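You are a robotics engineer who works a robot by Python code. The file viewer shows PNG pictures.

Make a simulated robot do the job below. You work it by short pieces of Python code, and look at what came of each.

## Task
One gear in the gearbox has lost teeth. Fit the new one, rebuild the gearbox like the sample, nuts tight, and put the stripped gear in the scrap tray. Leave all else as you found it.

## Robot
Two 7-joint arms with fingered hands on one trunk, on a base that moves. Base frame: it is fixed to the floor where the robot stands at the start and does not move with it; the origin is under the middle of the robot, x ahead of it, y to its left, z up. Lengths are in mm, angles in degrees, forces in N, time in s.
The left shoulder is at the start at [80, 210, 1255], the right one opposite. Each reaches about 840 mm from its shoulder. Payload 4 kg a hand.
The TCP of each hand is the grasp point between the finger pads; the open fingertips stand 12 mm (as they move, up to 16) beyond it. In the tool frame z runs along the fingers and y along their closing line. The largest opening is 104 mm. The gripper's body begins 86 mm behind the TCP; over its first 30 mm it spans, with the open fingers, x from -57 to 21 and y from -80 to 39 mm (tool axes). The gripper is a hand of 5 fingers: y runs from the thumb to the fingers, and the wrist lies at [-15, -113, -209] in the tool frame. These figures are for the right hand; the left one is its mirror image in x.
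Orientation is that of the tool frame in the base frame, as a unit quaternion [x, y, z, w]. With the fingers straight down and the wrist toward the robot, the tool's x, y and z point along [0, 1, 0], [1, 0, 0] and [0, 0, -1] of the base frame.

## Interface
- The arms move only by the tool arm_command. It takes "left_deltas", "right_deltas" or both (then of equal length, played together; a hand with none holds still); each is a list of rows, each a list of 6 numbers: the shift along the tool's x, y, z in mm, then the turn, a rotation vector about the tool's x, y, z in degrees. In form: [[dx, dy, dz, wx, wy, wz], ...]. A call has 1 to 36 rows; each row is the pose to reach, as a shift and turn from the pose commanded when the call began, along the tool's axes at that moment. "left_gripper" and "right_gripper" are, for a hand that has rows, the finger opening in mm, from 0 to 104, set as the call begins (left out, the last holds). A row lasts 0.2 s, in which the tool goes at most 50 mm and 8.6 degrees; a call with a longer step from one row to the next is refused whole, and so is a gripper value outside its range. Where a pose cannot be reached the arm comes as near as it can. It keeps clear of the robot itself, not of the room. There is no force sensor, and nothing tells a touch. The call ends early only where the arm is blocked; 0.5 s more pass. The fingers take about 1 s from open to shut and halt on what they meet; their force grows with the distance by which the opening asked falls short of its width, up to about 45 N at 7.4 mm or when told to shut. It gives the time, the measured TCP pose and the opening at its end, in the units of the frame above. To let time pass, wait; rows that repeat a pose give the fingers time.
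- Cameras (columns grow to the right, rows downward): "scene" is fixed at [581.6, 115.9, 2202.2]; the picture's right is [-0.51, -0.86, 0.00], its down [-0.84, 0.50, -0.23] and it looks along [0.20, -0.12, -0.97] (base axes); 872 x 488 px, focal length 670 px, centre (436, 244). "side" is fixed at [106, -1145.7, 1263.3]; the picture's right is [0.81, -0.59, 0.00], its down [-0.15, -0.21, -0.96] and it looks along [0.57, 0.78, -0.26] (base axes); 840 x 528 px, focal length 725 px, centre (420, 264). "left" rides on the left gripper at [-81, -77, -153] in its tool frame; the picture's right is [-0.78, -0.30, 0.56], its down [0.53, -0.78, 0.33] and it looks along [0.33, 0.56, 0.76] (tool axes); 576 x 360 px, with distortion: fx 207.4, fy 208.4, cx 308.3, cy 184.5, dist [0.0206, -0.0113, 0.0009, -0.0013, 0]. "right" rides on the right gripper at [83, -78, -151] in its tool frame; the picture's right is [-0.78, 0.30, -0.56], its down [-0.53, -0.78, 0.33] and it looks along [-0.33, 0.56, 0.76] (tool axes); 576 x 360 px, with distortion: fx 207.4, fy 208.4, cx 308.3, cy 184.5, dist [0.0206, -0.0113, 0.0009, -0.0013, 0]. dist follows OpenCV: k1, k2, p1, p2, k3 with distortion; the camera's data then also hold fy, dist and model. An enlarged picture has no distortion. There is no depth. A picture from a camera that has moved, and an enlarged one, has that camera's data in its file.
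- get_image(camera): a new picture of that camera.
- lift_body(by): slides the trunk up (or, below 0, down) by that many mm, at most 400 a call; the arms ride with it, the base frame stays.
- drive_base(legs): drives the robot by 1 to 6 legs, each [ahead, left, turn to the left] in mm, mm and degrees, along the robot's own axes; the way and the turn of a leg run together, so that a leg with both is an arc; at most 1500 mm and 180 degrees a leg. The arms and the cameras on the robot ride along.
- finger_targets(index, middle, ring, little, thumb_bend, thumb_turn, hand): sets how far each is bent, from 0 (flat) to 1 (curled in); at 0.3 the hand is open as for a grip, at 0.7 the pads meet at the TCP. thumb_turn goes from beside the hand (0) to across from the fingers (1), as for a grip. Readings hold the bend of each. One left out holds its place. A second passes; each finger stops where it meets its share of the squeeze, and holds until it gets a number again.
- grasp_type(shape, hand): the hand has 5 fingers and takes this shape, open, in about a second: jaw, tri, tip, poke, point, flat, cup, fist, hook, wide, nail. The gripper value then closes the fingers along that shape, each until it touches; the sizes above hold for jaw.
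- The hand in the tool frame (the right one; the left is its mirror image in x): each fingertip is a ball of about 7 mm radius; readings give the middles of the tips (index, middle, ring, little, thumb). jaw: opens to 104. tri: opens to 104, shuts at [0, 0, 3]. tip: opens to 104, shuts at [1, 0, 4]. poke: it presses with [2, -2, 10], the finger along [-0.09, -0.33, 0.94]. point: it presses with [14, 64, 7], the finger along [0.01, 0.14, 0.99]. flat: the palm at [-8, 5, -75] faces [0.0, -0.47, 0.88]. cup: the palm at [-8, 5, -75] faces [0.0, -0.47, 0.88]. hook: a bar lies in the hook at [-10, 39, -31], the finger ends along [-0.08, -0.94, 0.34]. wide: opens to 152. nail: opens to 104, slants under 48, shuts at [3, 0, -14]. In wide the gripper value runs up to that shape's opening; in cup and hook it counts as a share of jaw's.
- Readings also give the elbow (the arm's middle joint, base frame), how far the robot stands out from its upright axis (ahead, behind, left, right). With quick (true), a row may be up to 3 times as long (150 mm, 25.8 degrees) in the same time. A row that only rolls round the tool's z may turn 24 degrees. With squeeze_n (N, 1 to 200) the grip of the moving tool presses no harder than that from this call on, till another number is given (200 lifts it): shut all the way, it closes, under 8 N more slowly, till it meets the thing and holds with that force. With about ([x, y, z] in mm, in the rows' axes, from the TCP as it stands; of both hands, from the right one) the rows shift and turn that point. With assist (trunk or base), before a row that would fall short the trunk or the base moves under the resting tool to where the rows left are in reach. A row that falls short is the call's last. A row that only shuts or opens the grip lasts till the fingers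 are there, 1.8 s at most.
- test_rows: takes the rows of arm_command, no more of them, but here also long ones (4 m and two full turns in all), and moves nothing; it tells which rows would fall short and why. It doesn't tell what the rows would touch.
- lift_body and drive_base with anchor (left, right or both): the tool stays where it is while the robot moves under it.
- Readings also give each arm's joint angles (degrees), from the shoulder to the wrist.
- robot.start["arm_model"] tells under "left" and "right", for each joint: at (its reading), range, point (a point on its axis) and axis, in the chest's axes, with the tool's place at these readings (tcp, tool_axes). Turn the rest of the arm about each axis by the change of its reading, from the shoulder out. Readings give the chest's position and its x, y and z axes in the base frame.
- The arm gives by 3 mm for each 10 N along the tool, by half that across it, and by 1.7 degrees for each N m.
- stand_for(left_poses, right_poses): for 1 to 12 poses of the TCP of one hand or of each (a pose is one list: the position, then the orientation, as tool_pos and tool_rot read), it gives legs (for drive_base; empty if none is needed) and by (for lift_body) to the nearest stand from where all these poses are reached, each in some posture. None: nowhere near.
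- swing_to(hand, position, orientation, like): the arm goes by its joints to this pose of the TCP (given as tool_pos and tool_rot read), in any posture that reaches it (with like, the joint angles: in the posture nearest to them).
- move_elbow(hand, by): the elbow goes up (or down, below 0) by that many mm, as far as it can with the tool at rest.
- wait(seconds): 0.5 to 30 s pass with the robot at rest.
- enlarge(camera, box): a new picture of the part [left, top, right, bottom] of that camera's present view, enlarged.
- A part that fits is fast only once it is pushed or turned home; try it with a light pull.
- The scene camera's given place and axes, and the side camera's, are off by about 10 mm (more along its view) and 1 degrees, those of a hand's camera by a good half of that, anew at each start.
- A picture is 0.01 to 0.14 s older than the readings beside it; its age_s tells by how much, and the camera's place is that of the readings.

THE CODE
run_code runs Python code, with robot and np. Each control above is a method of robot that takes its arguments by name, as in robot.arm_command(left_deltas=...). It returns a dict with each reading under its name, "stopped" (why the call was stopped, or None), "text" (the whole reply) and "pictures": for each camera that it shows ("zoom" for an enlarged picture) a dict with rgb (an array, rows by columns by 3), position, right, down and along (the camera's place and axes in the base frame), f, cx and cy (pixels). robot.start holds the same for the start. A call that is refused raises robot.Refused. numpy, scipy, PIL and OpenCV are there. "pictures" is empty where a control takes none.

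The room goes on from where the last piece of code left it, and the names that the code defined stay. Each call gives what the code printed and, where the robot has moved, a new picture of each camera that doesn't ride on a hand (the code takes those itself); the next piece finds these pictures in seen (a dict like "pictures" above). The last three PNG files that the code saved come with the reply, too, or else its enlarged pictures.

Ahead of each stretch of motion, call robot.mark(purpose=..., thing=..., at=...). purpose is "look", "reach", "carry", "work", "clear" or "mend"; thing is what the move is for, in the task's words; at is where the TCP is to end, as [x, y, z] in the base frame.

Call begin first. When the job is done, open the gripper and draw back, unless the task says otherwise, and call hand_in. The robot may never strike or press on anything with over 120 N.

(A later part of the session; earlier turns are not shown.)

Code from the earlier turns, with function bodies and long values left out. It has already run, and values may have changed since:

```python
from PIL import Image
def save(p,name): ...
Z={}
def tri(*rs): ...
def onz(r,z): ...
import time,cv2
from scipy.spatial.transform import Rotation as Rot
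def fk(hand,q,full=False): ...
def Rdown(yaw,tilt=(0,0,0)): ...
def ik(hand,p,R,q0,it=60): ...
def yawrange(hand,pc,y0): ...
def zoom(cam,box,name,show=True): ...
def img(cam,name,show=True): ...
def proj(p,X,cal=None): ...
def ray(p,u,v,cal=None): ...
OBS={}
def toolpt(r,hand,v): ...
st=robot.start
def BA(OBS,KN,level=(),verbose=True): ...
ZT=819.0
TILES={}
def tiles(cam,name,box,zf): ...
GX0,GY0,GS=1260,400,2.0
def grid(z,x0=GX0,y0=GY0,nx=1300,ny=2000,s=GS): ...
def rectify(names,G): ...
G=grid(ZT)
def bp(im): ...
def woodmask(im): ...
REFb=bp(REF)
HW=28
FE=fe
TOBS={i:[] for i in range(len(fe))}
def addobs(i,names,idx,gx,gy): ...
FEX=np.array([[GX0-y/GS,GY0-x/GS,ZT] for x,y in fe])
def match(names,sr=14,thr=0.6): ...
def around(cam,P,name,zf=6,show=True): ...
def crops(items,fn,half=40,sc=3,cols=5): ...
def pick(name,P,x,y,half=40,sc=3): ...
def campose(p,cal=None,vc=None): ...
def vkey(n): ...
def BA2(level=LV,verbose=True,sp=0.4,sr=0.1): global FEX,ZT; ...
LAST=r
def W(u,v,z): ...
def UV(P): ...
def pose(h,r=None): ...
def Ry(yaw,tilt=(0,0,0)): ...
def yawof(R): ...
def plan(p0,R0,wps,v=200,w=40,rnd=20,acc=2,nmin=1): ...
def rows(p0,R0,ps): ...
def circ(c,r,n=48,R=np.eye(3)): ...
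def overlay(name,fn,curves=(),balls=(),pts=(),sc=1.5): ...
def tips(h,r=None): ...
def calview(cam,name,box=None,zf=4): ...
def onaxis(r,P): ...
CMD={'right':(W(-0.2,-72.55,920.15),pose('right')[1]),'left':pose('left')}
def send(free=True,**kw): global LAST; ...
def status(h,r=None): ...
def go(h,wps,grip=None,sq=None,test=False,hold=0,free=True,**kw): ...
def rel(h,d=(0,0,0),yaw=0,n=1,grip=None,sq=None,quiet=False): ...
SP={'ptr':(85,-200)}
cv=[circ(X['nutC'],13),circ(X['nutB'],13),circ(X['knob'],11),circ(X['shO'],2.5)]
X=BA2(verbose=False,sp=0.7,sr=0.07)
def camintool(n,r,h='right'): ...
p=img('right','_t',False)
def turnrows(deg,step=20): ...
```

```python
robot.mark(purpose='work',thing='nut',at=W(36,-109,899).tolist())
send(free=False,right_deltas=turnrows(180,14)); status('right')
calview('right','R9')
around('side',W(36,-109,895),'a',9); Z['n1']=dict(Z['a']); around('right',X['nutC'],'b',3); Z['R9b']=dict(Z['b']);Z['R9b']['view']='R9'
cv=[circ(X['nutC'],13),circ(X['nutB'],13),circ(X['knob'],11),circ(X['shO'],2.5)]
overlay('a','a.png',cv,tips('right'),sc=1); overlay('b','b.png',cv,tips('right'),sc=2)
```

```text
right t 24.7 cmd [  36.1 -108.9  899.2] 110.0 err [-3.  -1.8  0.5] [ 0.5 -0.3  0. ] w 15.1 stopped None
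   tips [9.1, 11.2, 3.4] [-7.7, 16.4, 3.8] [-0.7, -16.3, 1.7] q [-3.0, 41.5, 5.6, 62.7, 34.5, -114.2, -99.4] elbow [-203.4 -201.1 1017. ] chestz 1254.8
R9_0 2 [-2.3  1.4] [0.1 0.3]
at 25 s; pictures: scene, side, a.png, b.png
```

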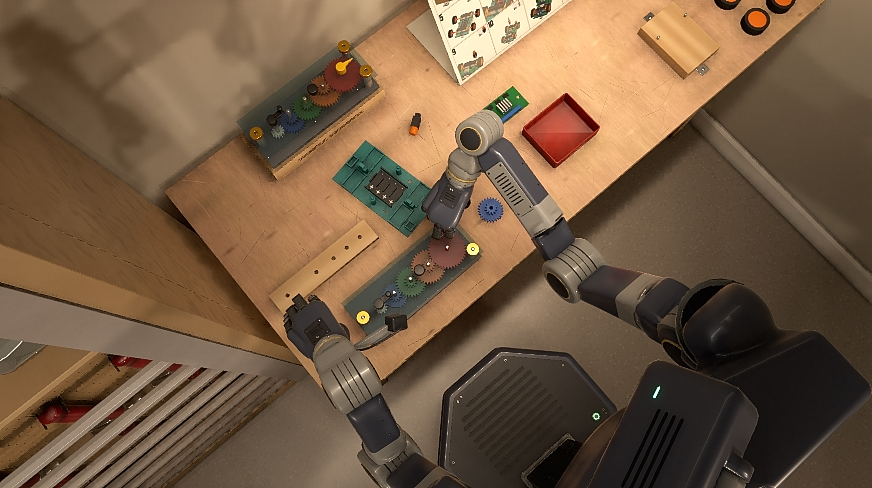

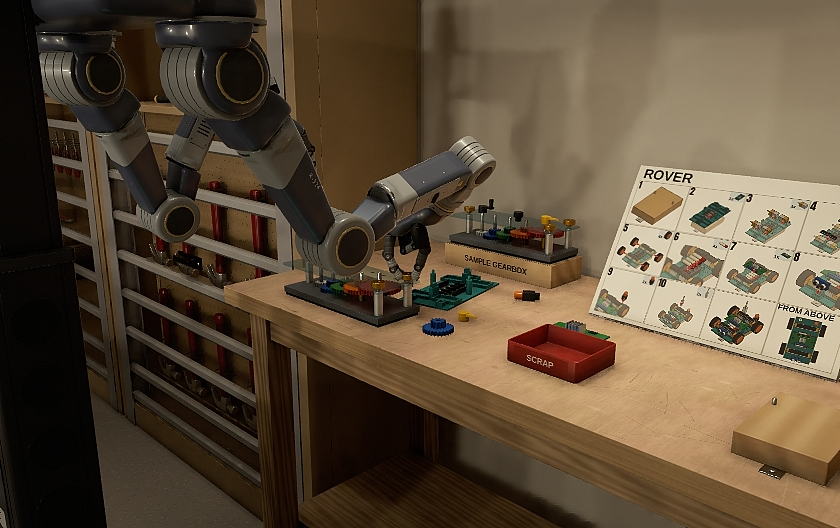

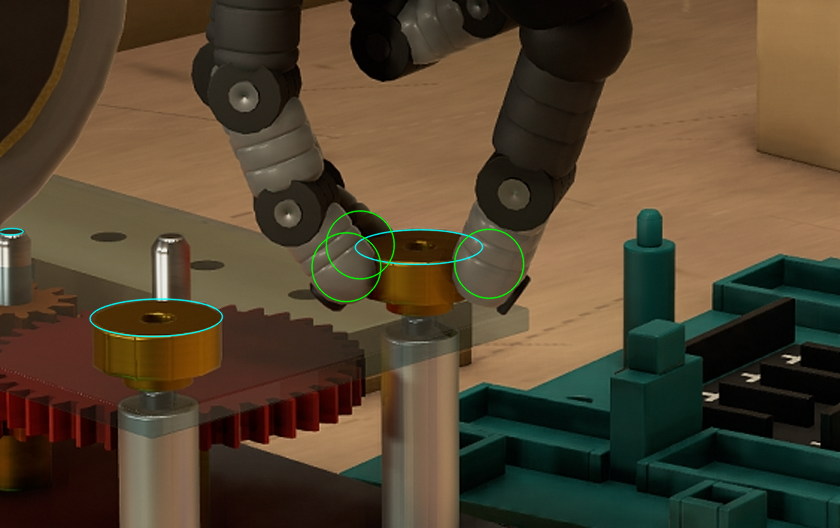

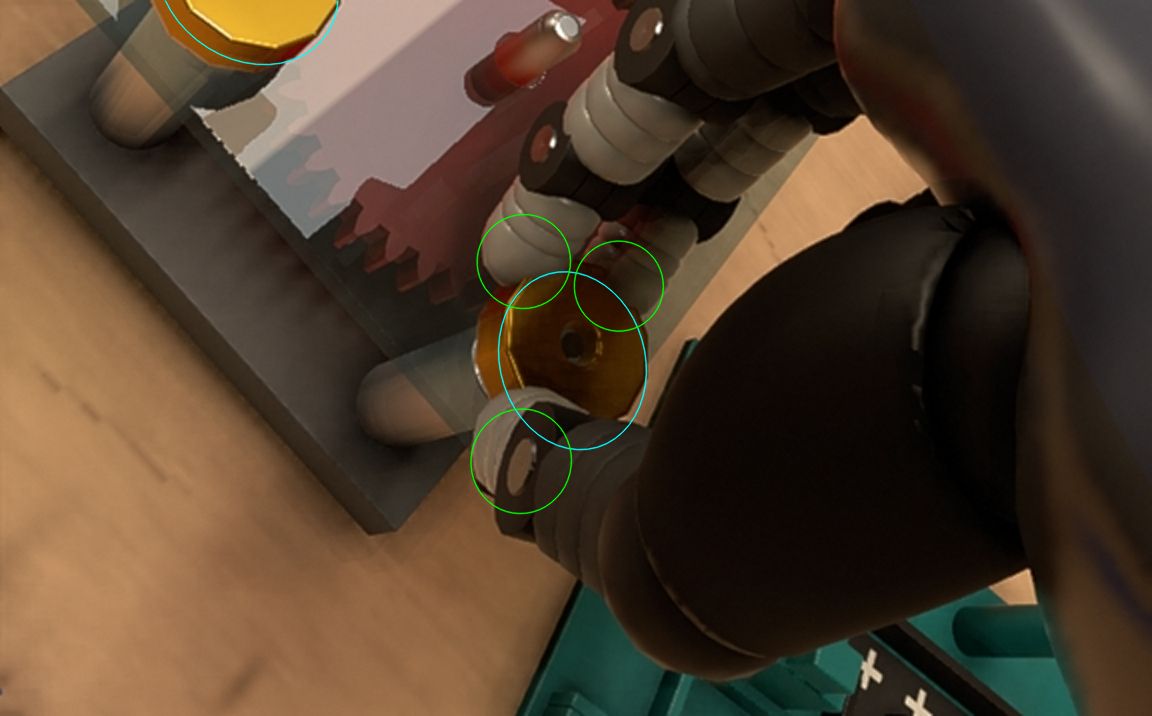

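```python
TPL=[REFb[y-HW:y+HW+1,x-HW:x+HW+1].copy() for x,y in FE]
def addref(name,box,extra=()):
    global FE,FEX
    tiles('scene',name,box,4); Gz=G.copy(); Gz[...,2]=ZT
    im,idx=rectify(TILES[name],Gz); b=bp(im); m=woodmask(im)
    for poly in ([(120,385),(445,335),(455,425),(130,465)],[(270,0),(690,0),(675,100),(290,155)],[(0,0),(45,0),(160,780),(0,780)],[(150,728),(1200,575),(1200,780),(150,780)],[(820,50),(980,140),(840,175)]):
        cv2.fillPoly(m,[(np.array(poly)/0.6).astype(np.int32)],0)
    m=cv2.erode(m,np.ones((2*HW+13,2*HW+13),np.uint8))
    for P in FEX: cv2.circle(m,(int((GY0-P[1])*GS),int((GX0-P[0])*GS)),26,0,-1)
    m[:500]=0
    fe=cv2.goodFeaturesToTrack(b,200,0.004,26,mask=m,blockSize=31).reshape(-1,2).astype(int); print('new features',len(fe))
    for x,y in fe:
        i=len(TPL); TPL.append(b[y-HW:y+HW+1,x-HW:x+HW+1].copy()); TOBS[i]=[]; addobs(i,TILES[name],idx,x,y)
    FE=np.vstack([FE,fe]); FEX=np.vstack([FEX,[[GX0-y/GS,GY0-x/GS,ZT] for x,y in fe]])
    return im
def match(names,sr=14,thr=0.55,first=0,store=True):
    Gz=G.copy(); Gz[...,2]=ZT
    im,idx=rectify(names,Gz); b=bp(im); wm=cv2.erode(woodmask(im),np.ones((2*HW+5,2*HW+5),np.uint8)); out=[]; res=[]
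    for i in range(first,len(FE)):
        if any(o[0] in names for o in TOBS[i]): continue
        xc=int(round((GY0-FEX[i,1])*GS)); yc=int(round((GX0-FEX[i,0])*GS))
        if yc-HW-sr<0 or xc-HW-sr<0 or yc+HW+sr+1>b.shape[0] or xc+HW+sr+1>b.shape[1] or not wm[yc,xc]: continue
        if len(np.unique(idx[yc-HW:yc+HW,xc-HW:xc+HW]))>2: continue
        c=cv2.matchTemplate(b[yc-HW-sr:yc+HW+sr+1,xc-HW-sr:xc+HW+sr+1],TPL[i],cv2.TM_CCOEFF_NORMED)
        j,l=np.unravel_index(c.argmax(),c.shape)
        if c[j,l]<thr or j in(0,2*sr) or l in(0,2*sr): continue
        dy=0.5*(c[j-1,l]-c[j+1,l])/(c[j-1,l]-2*c[j,l]+c[j+1,l]); dx=0.5*(c[j,l-1]-c[j,l+1])/(c[j,l-1]-2*c[j,l]+c[j,l+1])
        gx,gy=xc+l-sr+dx,yc+j-sr+dy
        if store: addobs(i,names,idx,gx,gy)
        res.append((i,np.array([GX0-gy/GS,GY0-gx/GS,ZT]))); out.append(((gx-xc)/GS,(gy-yc)/GS))
    out=np.array(out).reshape(-1,2); print(names[0],len(out),np.median(out,0) if len(out) else '',out.std(0) if len(out) else '')
    return res
im=addref('SC2',[330,110,620,400])
for v in ('R5','R6','R7','R8','R9','L5','SD1'): match(TILES[v],first=400 if v!='R9' else 0)
# rise of the nut: compare its hole in the two side pictures
def shift(a,b,c,h):
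    A=Z[a]['rgb'].astype(np.float32).mean(2); B=Z[b]['rgb'].astype(np.float32).mean(2); x,y=c
    cc=cv2.matchTemplate(B[y-h[1]-20:y+h[1]+20,x-h[0]-8:x+h[0]+8],A[y-h[1]:y+h[1],x-h[0]:x+h[0]],cv2.TM_CCOEFF_NORMED); j,l=np.unravel_index(cc.argmax(),cc.shape)
    return l-8+0.5*(cc[j,l-1]-cc[j,l+1])/(cc[j,l-1]-2*cc[j,l]+cc[j,l+1]), j-20+0.5*(cc[j-1,l]-cc[j+1,l])/(cc[j-1,l]-2*cc[j,l]+cc[j+1,l]),cc.max()
print(shift('n0','n1',(419,247),(22,9)),shift('n0','n1',(157,318),(22,9)),Z['n0']['f']/1320)
OBS['nutB'].append(None);OBS['nutB'].pop()
X=BA2(verbose=False,sp=0.7,sr=0.07)
for k in ('nutA','ptr','nutB','nutC'): print(k,UV(X[k]))
print(camintool('R9_0',LAST))
overlay('b','b.png',[circ(X['nutC'],13),circ(X['nutB'],13)],tips('right'),sc=1.5)
```

```text
new features 25
R5_0 2 [-0.1 -0.2] [0.1 0.3]
R6_0 4 [-0. -0.] [0.2 0.7]
R7_0 4 [-0.   0.1] [0.2 1.1]
R8_0 0  
R9_0 13 [-2.5  1.2] [0.1 0.1]
L5_0 1 [-0.2 -0.3] [0. 0.]
SD1_0 21 [-0. -0.] [0.  0.2]
(np.float64(0.32723432779312134), np.float64(-1.8776874169707298), np.float32(0.8693855)) (np.float64(0.03142530843615532), np.float64(0.04914098605513573), np.float32(0.98846346)) 4.9175
R5 95 mm med 0.04 [-0.61, 0.71, -0.82, 0.05, 0.01, 0.02]
L5 175 mm med 0.05 [-0.31, -0.3, -0.32, 0.05, 0.01, 0.01]
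L0 146 mm med 0.1 [0.34, 0.32, 0.24, -0.06, 0.01, -0.01]
R6 89 mm med 0.04 [-0.04, -0.53, -0.85, 0.08, -0.01, -0.06]
R7 83 mm med 0.04 [-0.23, -0.26, 0.15, -0.0, 0.0, 0.02]
side 260 mm med 0.04 
R0 99 mm med 0.04 [0.07, -0.33, 0.45, 0.01, 0.08, -0.02]
R8 119 mm med 0.04 [0.83, 0.63, -0.69, -0.04, 0.07, 0.01]
R9 15 mm med 0.06 [1.06, -1.58, -0.04, -0.03, -0.03, 0.0]
ZT 819.25 +- 0.52
scene [8.5, 5.57, 4.93, -0.4, 0.68, 1.06] +- [1.19, 1.27, 2.25, 0.05, 0.05, 0.1]
side [1.57, 1.29, 4.79, 0.11, 0.41, 0.04] +- [2.33, 0.48, 2.28, 0.01, 0.1, 0.03]
left [-0.26, 2.49, 6.04, -0.24, 0.62, 0.12] +- [0.91, 0.76, 0.96, 0.08, 0.07, 0.1]
right [10.42, -1.47, 3.02, 0.08, -0.16, 0.11] +- [0.43, 0.44, 0.67, 0.07, 0.05, 0.09]
nutA [ -0.8 142.9 898.9]
ptr [ -0.5 -72.8 907.1]
nutB [ -36.3 -108.6  898.8]
nutC [  35.6 -108.5  898.8]
(array([  84.7,  -76.1, -150.5]), [-38.68, 38.46, 143.66])
at 25 s; pictures: b.png
```

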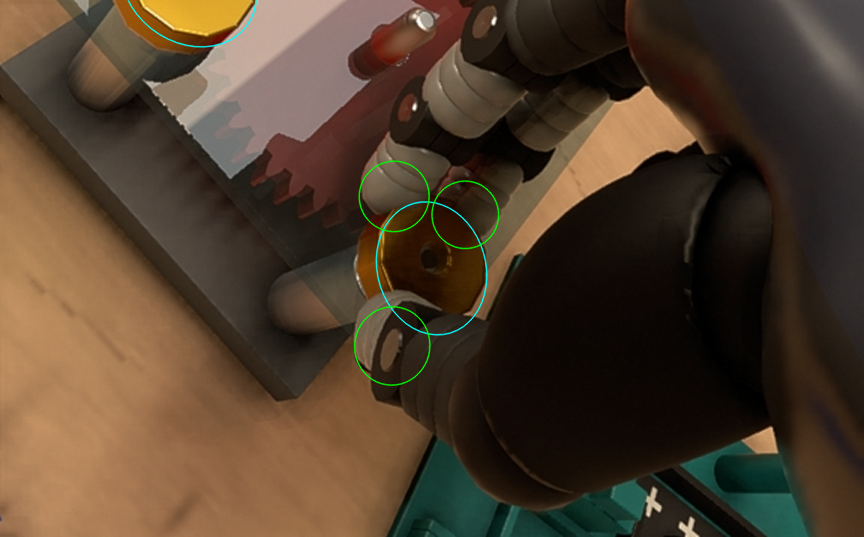

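```python
def stroke(h,deg,lift=0.0,sq=20,step=20):
    rw=[[0]*6]+([[0,0,-lift,0,0,0]] if lift else [])+[[0,0,-lift,0,0,r[5]] for r in turnrows(deg,step)]
    return send(free=False,**{h+'_deltas':rw,h+'_gripper':0,'squeeze_n':sq})
def back(h,deg,dz=0.0,op=38,step=22,to=None):
    p,R=CMD[h]; d=np.array([0,0,-dz]) if to is None else R.T@(to-p)
    rw=[[0]*6]+([list(d)+[0,0,0]] if np.abs(d).max()>0.05 else [])+[list(d)+[0,0,r[5]] for r in turnrows(deg,step)]
    return send(free=False,**{h+'_deltas':[[float(x) for x in r] for r in rw],h+'_gripper':op})
def nutz(name,P,show=False):
    around('side',P-[0,0,4],name,9,show)
robot.mark(purpose='work',thing='nut',at=W(36,-109,900).tolist())
back('right',-180); status('right')
around('side',W(36,-109,895),'n2',9,False); print(shift('n0','n2',(419,247),(22,9)))
stroke('right',180,lift=1.5); status('right')
around('side',W(36,-109,895),'n3',9); print(shift('n0','n3',(419,247),(22,9)),shift('n0','n3',(157,318),(22,9)))
```

```text
right t 28.2 cmd [  36.1 -108.9  899.2] -70.0 err [ 1.6  0.5 -0.2] [-0.  -0.2 -0.1] w 36.8 stopped None
   tips [9.1, 26.0, 3.9] [-8.9, 26.0, 4.3] [-0.2, -26.3, 3.0] q [-39.5, 33.0, 15.4, 77.4, -47.9, -107.1, 81.1] elbow [-272.8 -115.2  991.4] chestz 1253.7
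(np.float64(0.3706343472003937), np.float64(-1.9745010677725077), np.float32(0.8843071))
right t 31.7 cmd [  36.1 -108.9  900.7] 110.0 err [-1.3 -1.6  0.3] [ 0.3 -0.3  0.2] w 14.3 stopped None
   tips [10.0, 13.7, 3.8] [-9.0, 15.7, 4.4] [0.2, -15.8, 3.0] q [-3.2, 41.9, 5.8, 62.5, 34.1, -114.4, -99.7] elbow [-200.3 -199.2 1017.8] chestz 1253.9
(np.float64(0.7428038418292999), np.float64(-4.369362264871597), np.float32(0.8595156)) (np.float64(0.048007454723119736), np.float64(0.038585495203733444), np.float32(0.9894069))
at 32 s; pictures: scene, side, n3.png
```

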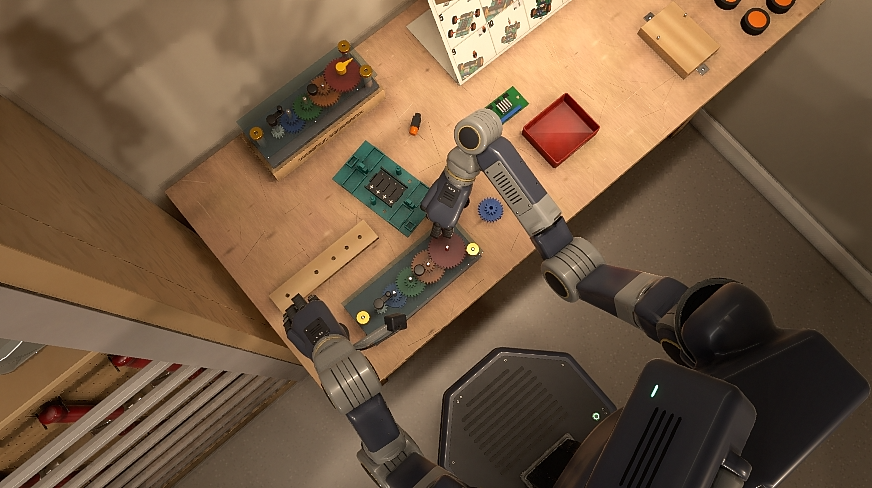

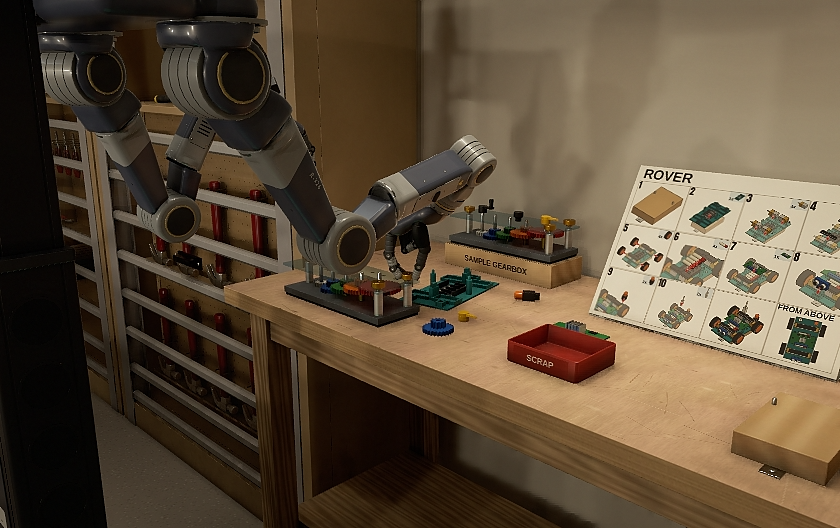

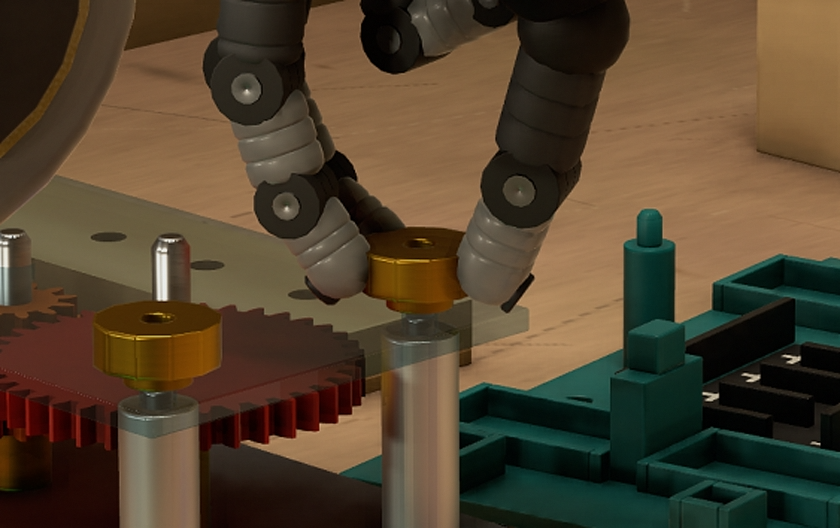

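```python
def shift(a,b,c,h,sy=45):
    A=Z[a]['rgb'].astype(np.float32).mean(2); B=Z[b]['rgb'].astype(np.float32).mean(2); x,y=c
    cc=cv2.matchTemplate(B[y-h[1]-sy:y+h[1]+12,x-h[0]-8:x+h[0]+8],A[y-h[1]:y+h[1],x-h[0]:x+h[0]],cv2.TM_CCOEFF_NORMED); j,l=np.unravel_index(cc.argmax(),cc.shape)
    j=min(max(j,1),cc.shape[0]-2); l=min(max(l,1),cc.shape[1]-2)
    return np.round([l-8+0.5*(cc[j,l-1]-cc[j,l+1])/(cc[j,l-1]-2*cc[j,l]+cc[j,l+1]), j-sy+0.5*(cc[j-1,l]-cc[j+1,l])/(cc[j-1,l]-2*cc[j,l]+cc[j+1,l]),cc.max()],2).tolist()
rise=0.93; turns=1.0
for k in range(4):
    back('right',-180,dz=-1.0); stroke('right',180,lift=1.5); turns+=0.5
    around('side',W(36,-109,895),'n4',9); s=shift('n3','n4',(420,243),(22,9)); nr=0.93-s[1]/4.72
    print(turns,'rise',round(nr,2),s,'box',shift('n0','n4',(157,318),(22,9)),LAST['right_err'],LAST['right_gripper_width'],LAST['stopped'])
    d=nr-rise; rise=nr
    if d>0.8 or d<0.3 or s[2]<0.7: break
status('right')
```

```text
1.5 rise 1.35 [0.23, -1.99, 0.87] box [0.05, 0.02, 0.99] (array([-0.1, -1.4, -1.1]), array([ 0.1, -0.6,  0. ])) 14.0 None
2.0 rise 1.89 [-0.16, -4.53, 0.87] box [0.1, 0.0, 0.99] (array([ 1. , -1.5, -0.5]), array([ 0.3, -0.2, -0.2])) 15.2 None
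2.5 rise 2.43 [-0.1, -7.07, 0.91] box [0.08, 0.01, 0.99] (array([ 0.9, -0.2, -0.9]), array([ 0.3, -0.1,  0. ])) 17.3 None
3.0 rise 2.85 [0.61, -9.08, 0.94] box [0.07, -0.01, 0.99] (array([-0.4, -0.3, -0.3]), array([ 0.3,  0.3, -0.2])) 15.2 None
right t 61.9 cmd [  36.1 -108.9  902.7] 110.0 err [-0.4 -0.3 -0.3] [ 0.3  0.3 -0.2] w 15.2 stopped None
   tips [8.4, 14.7, 4.5] [-9.7, 14.4, 3.8] [1.1, -16.7, 2.3] q [-3.5, 42.3, 6.3, 62.4, 33.8, -114.8, -99.1] elbow [-199.4 -197.4 1018.7] chestz 1254.5
at 62 s; pictures: scene, side, n4.png
```

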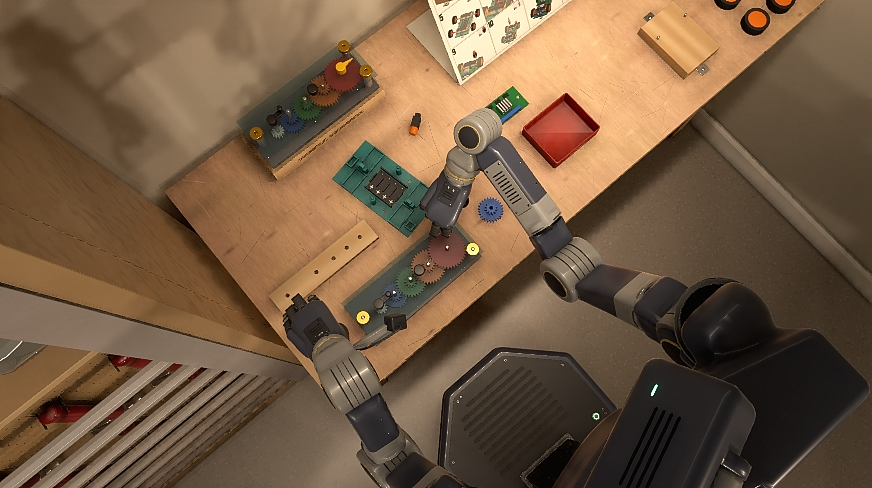

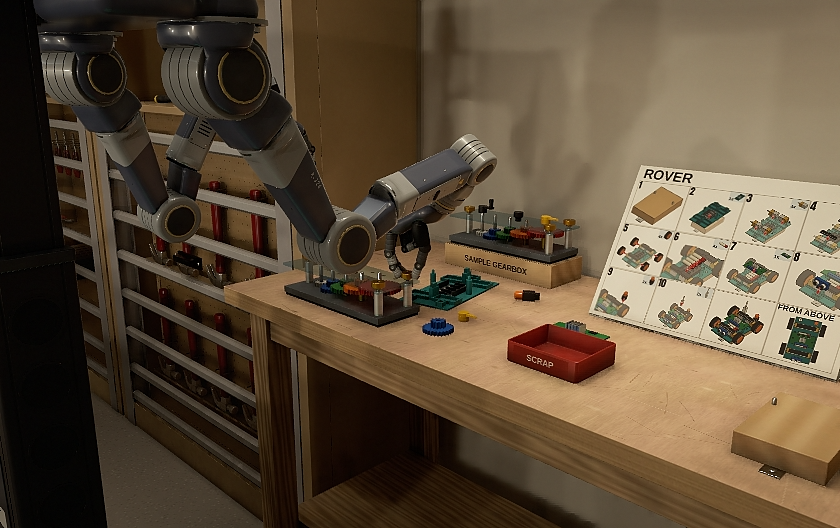

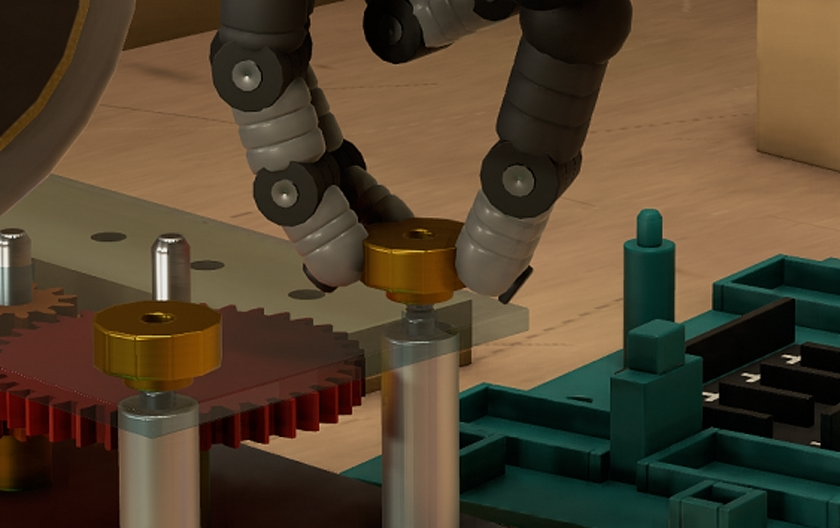

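```python
for k in range(6):
    back('right',-180,dz=-1.0); stroke('right',180,lift=1.5); turns+=0.5
    around('side',W(36,-109,895),'n4',9); s=shift('n3','n4',(420,243),(22,9)); nr=0.93-s[1]/4.72
    print(turns,'rise',round(nr,2),s,'box',shift('n0','n4',(157,318),(22,9)),LAST['right_err'],LAST['right_gripper_width'],LAST['stopped'])
    d=nr-rise; rise=nr
    if d>0.8 or d<0.3 or s[2]<0.7: break
status('right')
```

```text
3.5 rise 3.46 [-0.79, -11.92, 0.92] box [0.01, 0.01, 0.99] (array([ 0.6,  0.2, -0. ]), array([0.4, 0. , 0.3])) 14.2 None
4.0 rise 3.83 [0.03, -13.7, 0.9] box [0.02, 0.01, 0.99] (array([ 1.1, -1.3,  0.5]), array([ 0.3, -0.3,  0. ])) 15.6 None
4.5 rise 6.33 [-3.69, -25.47, 0.83] box [0.05, -0.03, 0.99] (array([-1.3, -0.3,  1.2]), array([0.3, 0.1, 0. ])) 16.6 None
right t 84.4 cmd [  36.1 -108.9  904.2] 110.0 err [-1.3 -0.3  1.2] [0.3 0.1 0. ] w 16.6 stopped None
   tips [8.7, 13.4, 4.0] [-9.1, 15.0, 4.1] [-0.4, -15.8, 2.5] q [-3.8, 42.3, 6.9, 62.8, 33.5, -115.3, -99.1] elbow [-200.9 -200.  1018.8] chestz 1254.6
at 84 s; pictures: scene, side, n4.png
```

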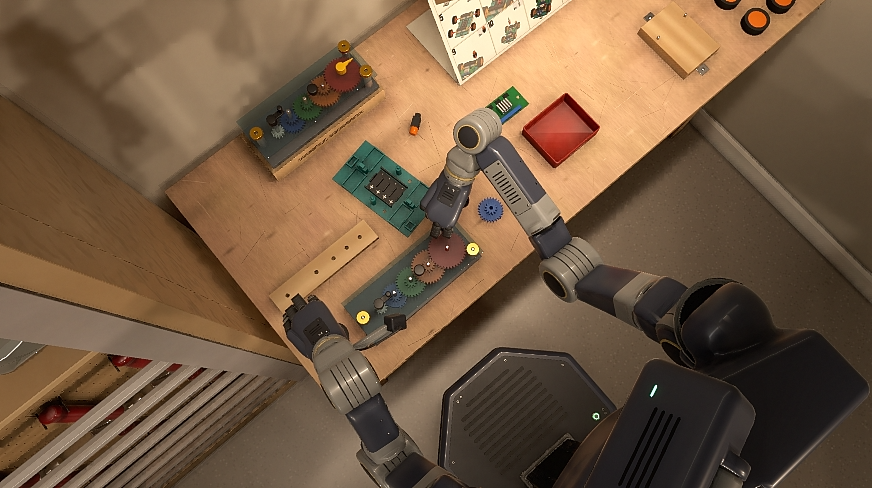

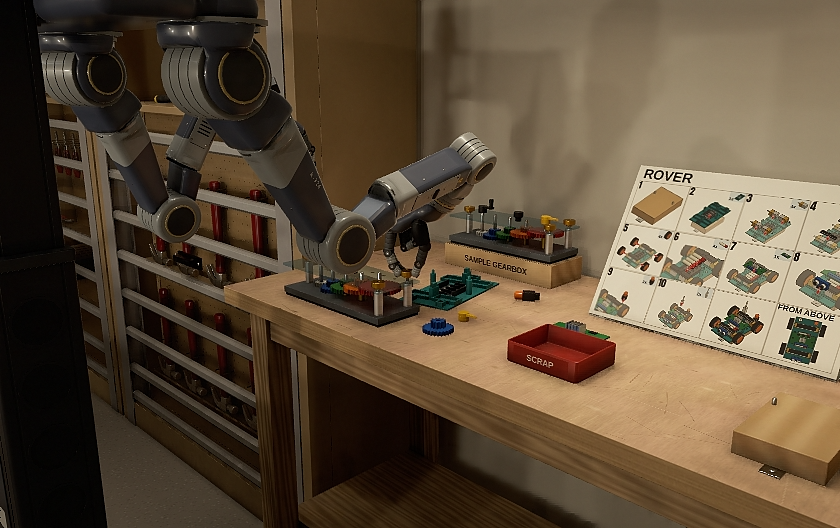

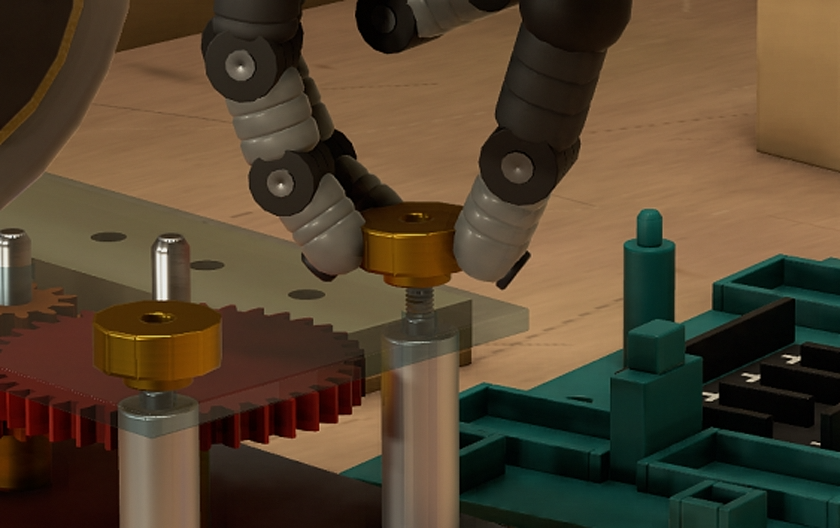

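```python
SP['nutC']=(155,-205); SP['nutB']=(155,-258)
wp=[(W(36,-109,930),Ry(105),70),(W(120,-190,915),Ry(40)),(W(155,-205,865),Ry(15)),(W(155,-205,832.5),Ry(10),70)]
go('right',wp,test=True,w=38)
robot.mark(purpose='carry',thing='nut',at=W(155,-205,832.5).tolist())
go('right',wp,w=38)
around('side',W(155,-205,830),'a',9); overlay('a','a.png',[circ(W(155,-205,ZT),7)],tips('right'),sc=1)
```

```text
18 every row is in reach
right fingertips at the last pose, as now bent (base frame): [[991.0, -168.0, 829.0], [998.0, -184.0, 829.0], [984.0, -206.0, 898.0], [987.0, -218.0, 903.0], [966.0, -186.0, 831.0]]
right t 88.2 cmd [ 155.1 -205.   832.5] 10.1 err [ 0.6 -0.  -0.2] [ 0.2 -0.2  0.3] w 16.4 stopped None
   tips [8.7, 15.0, 3.9] [-9.1, 15.0, 4.1] [-0.4, -15.8, 2.5] q [-6.3, 31.1, 16.3, 66.9, 4.7, -61.7, -21.6] elbow [-248.8 -191.   985.7] chestz 1254.4
at 88 s; pictures: scene, side, a.png
```

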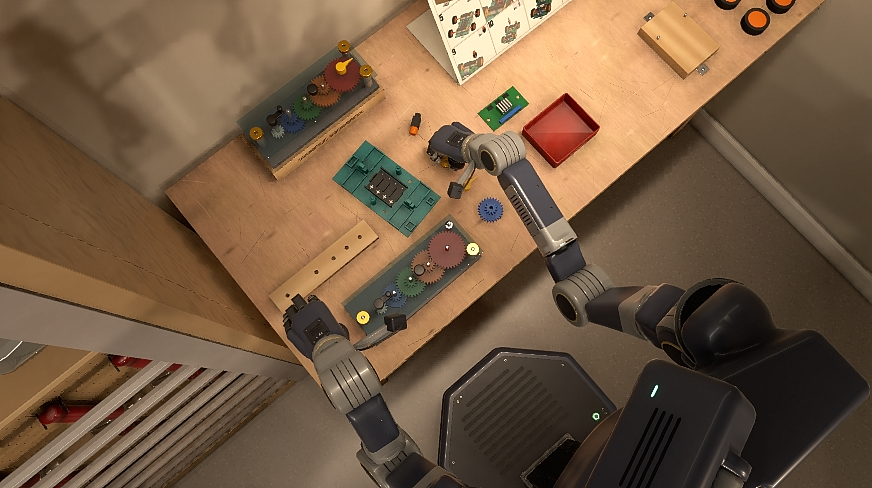

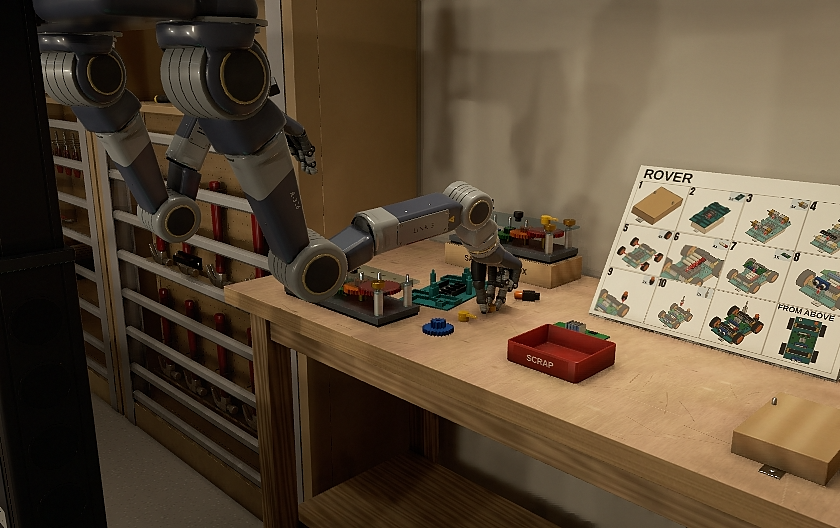

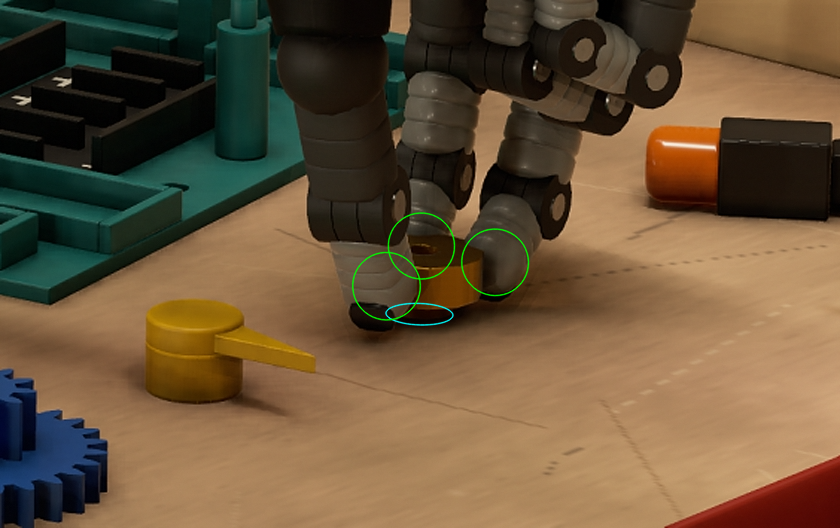

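```python
robot.mark(purpose='clear',thing='nut',at=W(155,-205,880).tolist())
rel('right',grip=38,quiet=True)
wp=[(W(155,-205,885),Ry(5),150),(W(20,-140,940),Ry(-55)),(W(-36.2,-108.8,922),Ry(-78)),(W(-36.2,-108.8,899.2),Ry(-80),60)]
p0,R0=CMD['right']; rw=rows(p0,R0,plan(p0,R0,wp,w=38)); 
ext=rows(p0,R0,[(wp[-1][0],Ry(y)) for y in range(-60,121,20)])
print(len(rw),robot.test_rows(right_deltas=rw+ext)['text'])
robot.mark(purpose='reach',thing='nut',at=wp[-1][0].tolist())
go('right',wp,w=38)
around('side',W(-36,-109,895),'m0',9); overlay('m0','a.png',[circ(X['nutB'],13)],tips('right'),sc=1)
print(proj(Z['m0'],X['nutB']))
```

```text
16 every row is in reach
right fingertips at the last pose, as now bent (base frame): [[754.0, -99.0, 895.0], [768.0, -87.0, 895.0], [802.0, -103.0, 956.0], [811.0, -97.0, 963.0], [794.0, -135.0, 896.0]]
right t 93.4 cmd [ -36.  -108.3  899.2] -80.1 err [0.9 2.2 0. ] [-0.2  0.2 -0.2] w 38.3 stopped None
   tips [9.0, 26.1, 4.7] [-9.3, 26.2, 4.0] [-0.9, -26.7, 3.4] q [-61.5, 29.7, 37.9, 87.3, -59.1, -112.6, 85.4] elbow [-332.6  -87.7  985.6] chestz 1254.7
[415.8 246. ]
at 93 s; pictures: scene, side, m0.png, a.png
```

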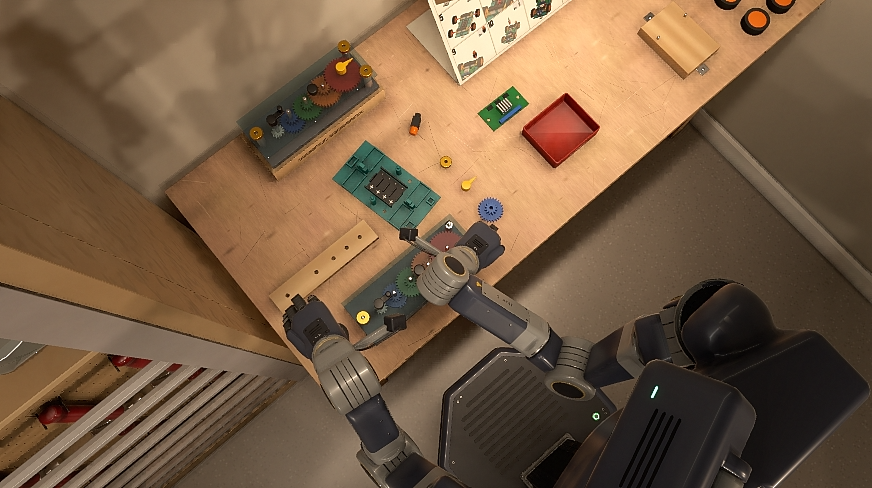

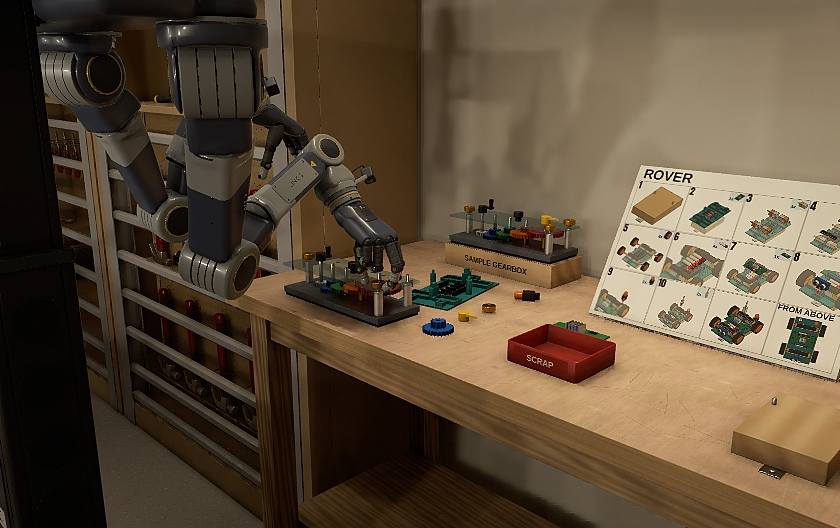

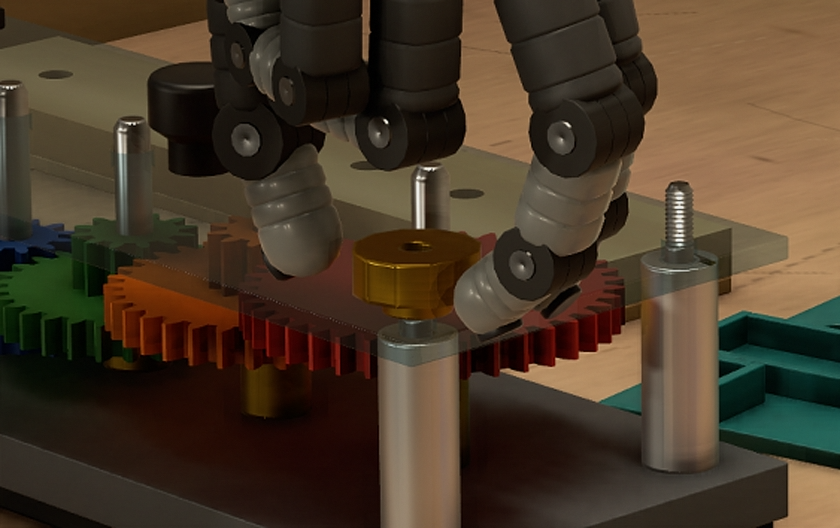

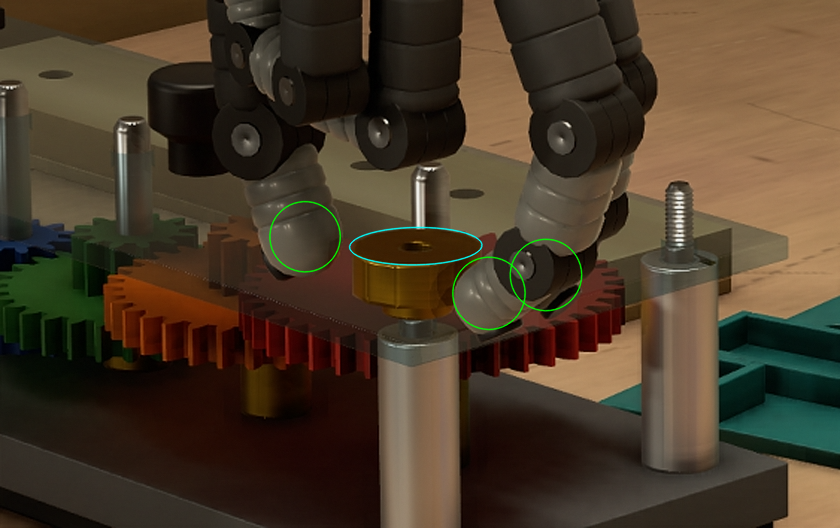

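```python
def stroke(h,deg,lift=0.0,sq=20,step=20,to=None,slow=False):
    p,R=CMD[h]; d=np.array([0,0,-lift]) if to is None else R.T@(to-p)
    tr=turnrows(deg,step)
    if slow: tr=[[0,0,0,0,0,-np.sign(deg)*a] for a in (3,8)]+[[0,0,0,0,0,r[5]-np.sign(deg)*8] for r in turnrows(deg-np.sign(deg)*8,step)]
    rw=[[0]*6]+([list(d)+[0,0,0]] if np.abs(d).max()>0.05 else [])+[list(d)+[0,0,r[5]] for r in tr]
    return send(free=False,**{h+'_deltas':[[float(x) for x in r] for r in rw],h+'_gripper':0,'squeeze_n':sq})
robot.mark(purpose='work',thing='nut',at=W(-36.2,-108.8,903).tolist())
c=(-36.3,-108.9); rise=0; turns=0
for k in range(8):
    if k: back('right',-200,to=W(*c,899.2+rise))
    stroke('right',200,to=W(*c,899.2+rise+(1.5 if k else 0.3)),sq=30 if k==0 else 20,slow=(k==0)); turns+=200/360
    around('side',W(-36,-109,895),'m1',9); s=shift('m0','m1',(416,246),(22,9)); nr=-s[1]/4.9
    print(round(turns,2),'rise',round(nr,2),s,'box',shift('m0','m1',(679,200),(18,22)),LAST['right_err'],LAST['right_gripper_width'],LAST['stopped'])
    d=nr-rise; rise=nr
    if d>0.95 or d<0.3 or s[2]<0.6 or LAST['stopped']: break
status('right')
```

```text
0.56 rise 8.11 [7.16, -39.74, 0.24] box [-0.5, 0.04, 0.89] (array([ 1.4, -0.4,  0.8]), array([ 0.2, -0.6,  0. ])) 12.5 None
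right t 98.7 cmd [ -36.3 -108.9  899.5] 119.9 err [ 1.4 -0.4  0.8] [ 0.2 -0.6  0. ] w 12.5 stopped None
   tips [11.3, 13.0, 3.1] [-6.2, 13.7, 3.8] [0.0, -16.2, 1.6] q [15.6, 34.0, -26.5, 78.3, 54.5, -115.3, -93.1] elbow [-238.7 -264.9  996. ] chestz 1255.2
at 99 s; pictures: scene, side, m1.png
```

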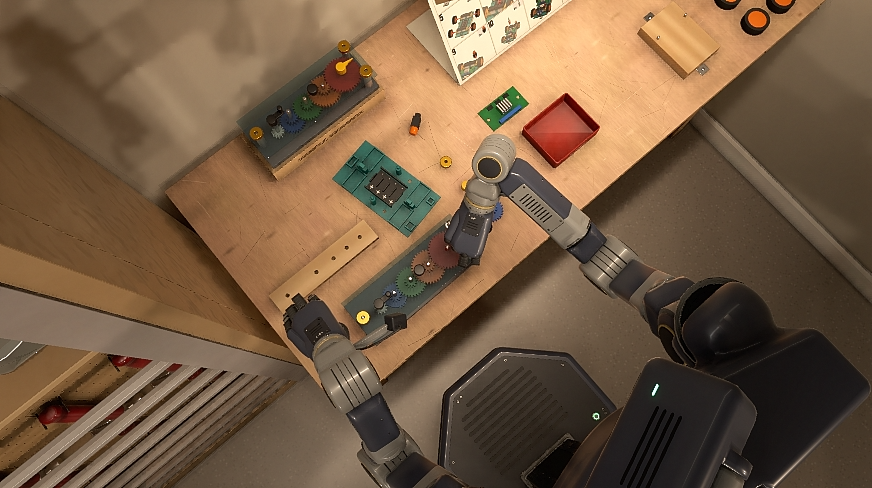

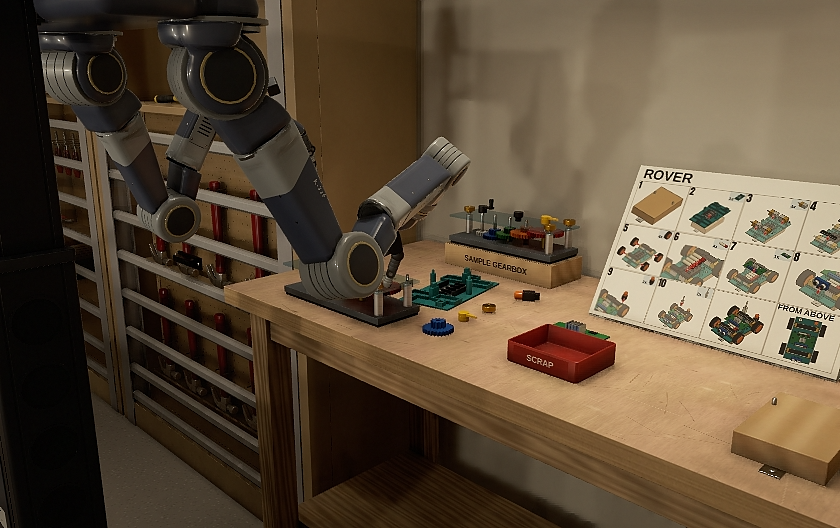

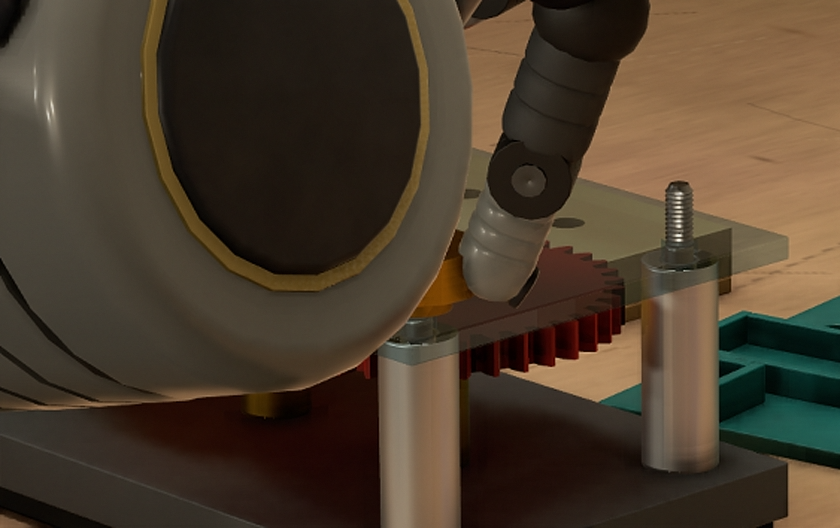

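```python
rise=0.45
for k in range(1,8):
    back('right',-200,to=W(*c,899.2+rise))
    around('side',W(-36,-109,895),'m1',9); s=shift('m0','m1',(416,246),(22,9)); rise=-s[1]/4.9
    print(round(turns,2),'rise',round(rise,2),s,'box',shift('m0','m1',(679,440),(48,30)),shift('m0','m1',(419,480),(48,30))[0],LAST['right_err'])
    if abs(rise-turns+0.15)>0.45 or s[2]<0.6: break
    stroke('right',200,to=W(*c,899.2+rise+1.5)); turns+=200/360
    print('    end',LAST['right_err'],LAST['right_gripper_width'],LAST['stopped'])
    if LAST['stopped']: break
status('right'); around('side',W(-36,-109,895),'m2',9); around('right',X['nutB'],'b',4)
```

```text
0.56 rise 0.58 [-1.24, -2.82, 0.78] box [0.02, -0.06, 1.0] 0.0 (array([0.7, 0.9, 0.4]), array([ 0.,  0., -0.]))
    end (array([-1.7, -2.5,  0.3]), array([-0.2,  0.1, -0.1])) 15.0 None
1.11 rise 1.03 [-0.16, -5.06, 0.84] box [0.01, -0.06, 1.0] 0.01 (array([-0.1,  0.7,  0.1]), array([-0.1, -0.2, -0.1]))
    end (array([1.5, 0.4, 0.2]), array([ 0.1, -0. ,  0.4])) 13.1 None
1.67 rise 1.56 [-0.31, -7.66, 0.88] box [-0.03, -0.03, 1.0] -0.02 (array([-0.3,  0.2,  1. ]), array([0.2, 0. , 0.1]))
    end (array([-1.5, -0.4, -0.7]), array([ 0. , -0.1,  0. ])) 14.0 None
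2.22 rise 2.1 [0.72, -10.3, 0.85] box [-0.07, -0.04, 1.0] -0.01 (array([-0.5, -0.7,  1.1]), array([ 0.2,  0. , -0. ]))
    end (array([ 1. , -0.5, -0.2]), array([-0.1, -0.2, -0.1])) 13.0 None
2.78 rise 2.69 [-0.5, -13.18, 0.85] box [-0.08, -0.04, 1.0] -0.01 (array([-0.3,  0.5,  0.2]), array([-0.1, -0.1, -0. ]))
    end (array([ 1.2, -0.7, -0.7]), array([ 0.2, -0.5,  0. ])) 14.9 None
3.33 rise 3.29 [-0.69, -16.14, 0.75] box [-0.09, -0.04, 1.0] -0.06 (array([-0.5,  2.4,  1. ]), array([ 0.1, -0.2, -0.1]))
    end (array([-1. , -0.3, -0.1]), array([-0.1, -0.3,  0.1])) 17.6 None
3.89 rise 3.87 [-2.47, -18.94, 0.7] box [-0.1, -0.04, 1.0] -0.06 (array([-0.2,  0. ,  0.4]), array([ 0.1, -0.1, -0. ]))
    end (array([-0.1,  0.9,  0.1]), array([ 0.3, -0.3,  0.1])) 14.5 None
right t 161.8 cmd [ -36.3 -108.9  904.6] 119.9 err [-0.1  0.9  0.1] [ 0.3 -0.3  0.1] w 14.5 stopped None
   tips [9.9, 14.6, 4.0] [-8.2, 12.0, 3.5] [1.6, -16.7, 2.7] q [17.1, 34.8, -28.9, 78.8, 56.6, -115.2, -91.7] elbow [-237.4 -265.6  998.6] chestz 1255.2
at 162 s; pictures: scene, side, m1.png, m2.png, b.png
```

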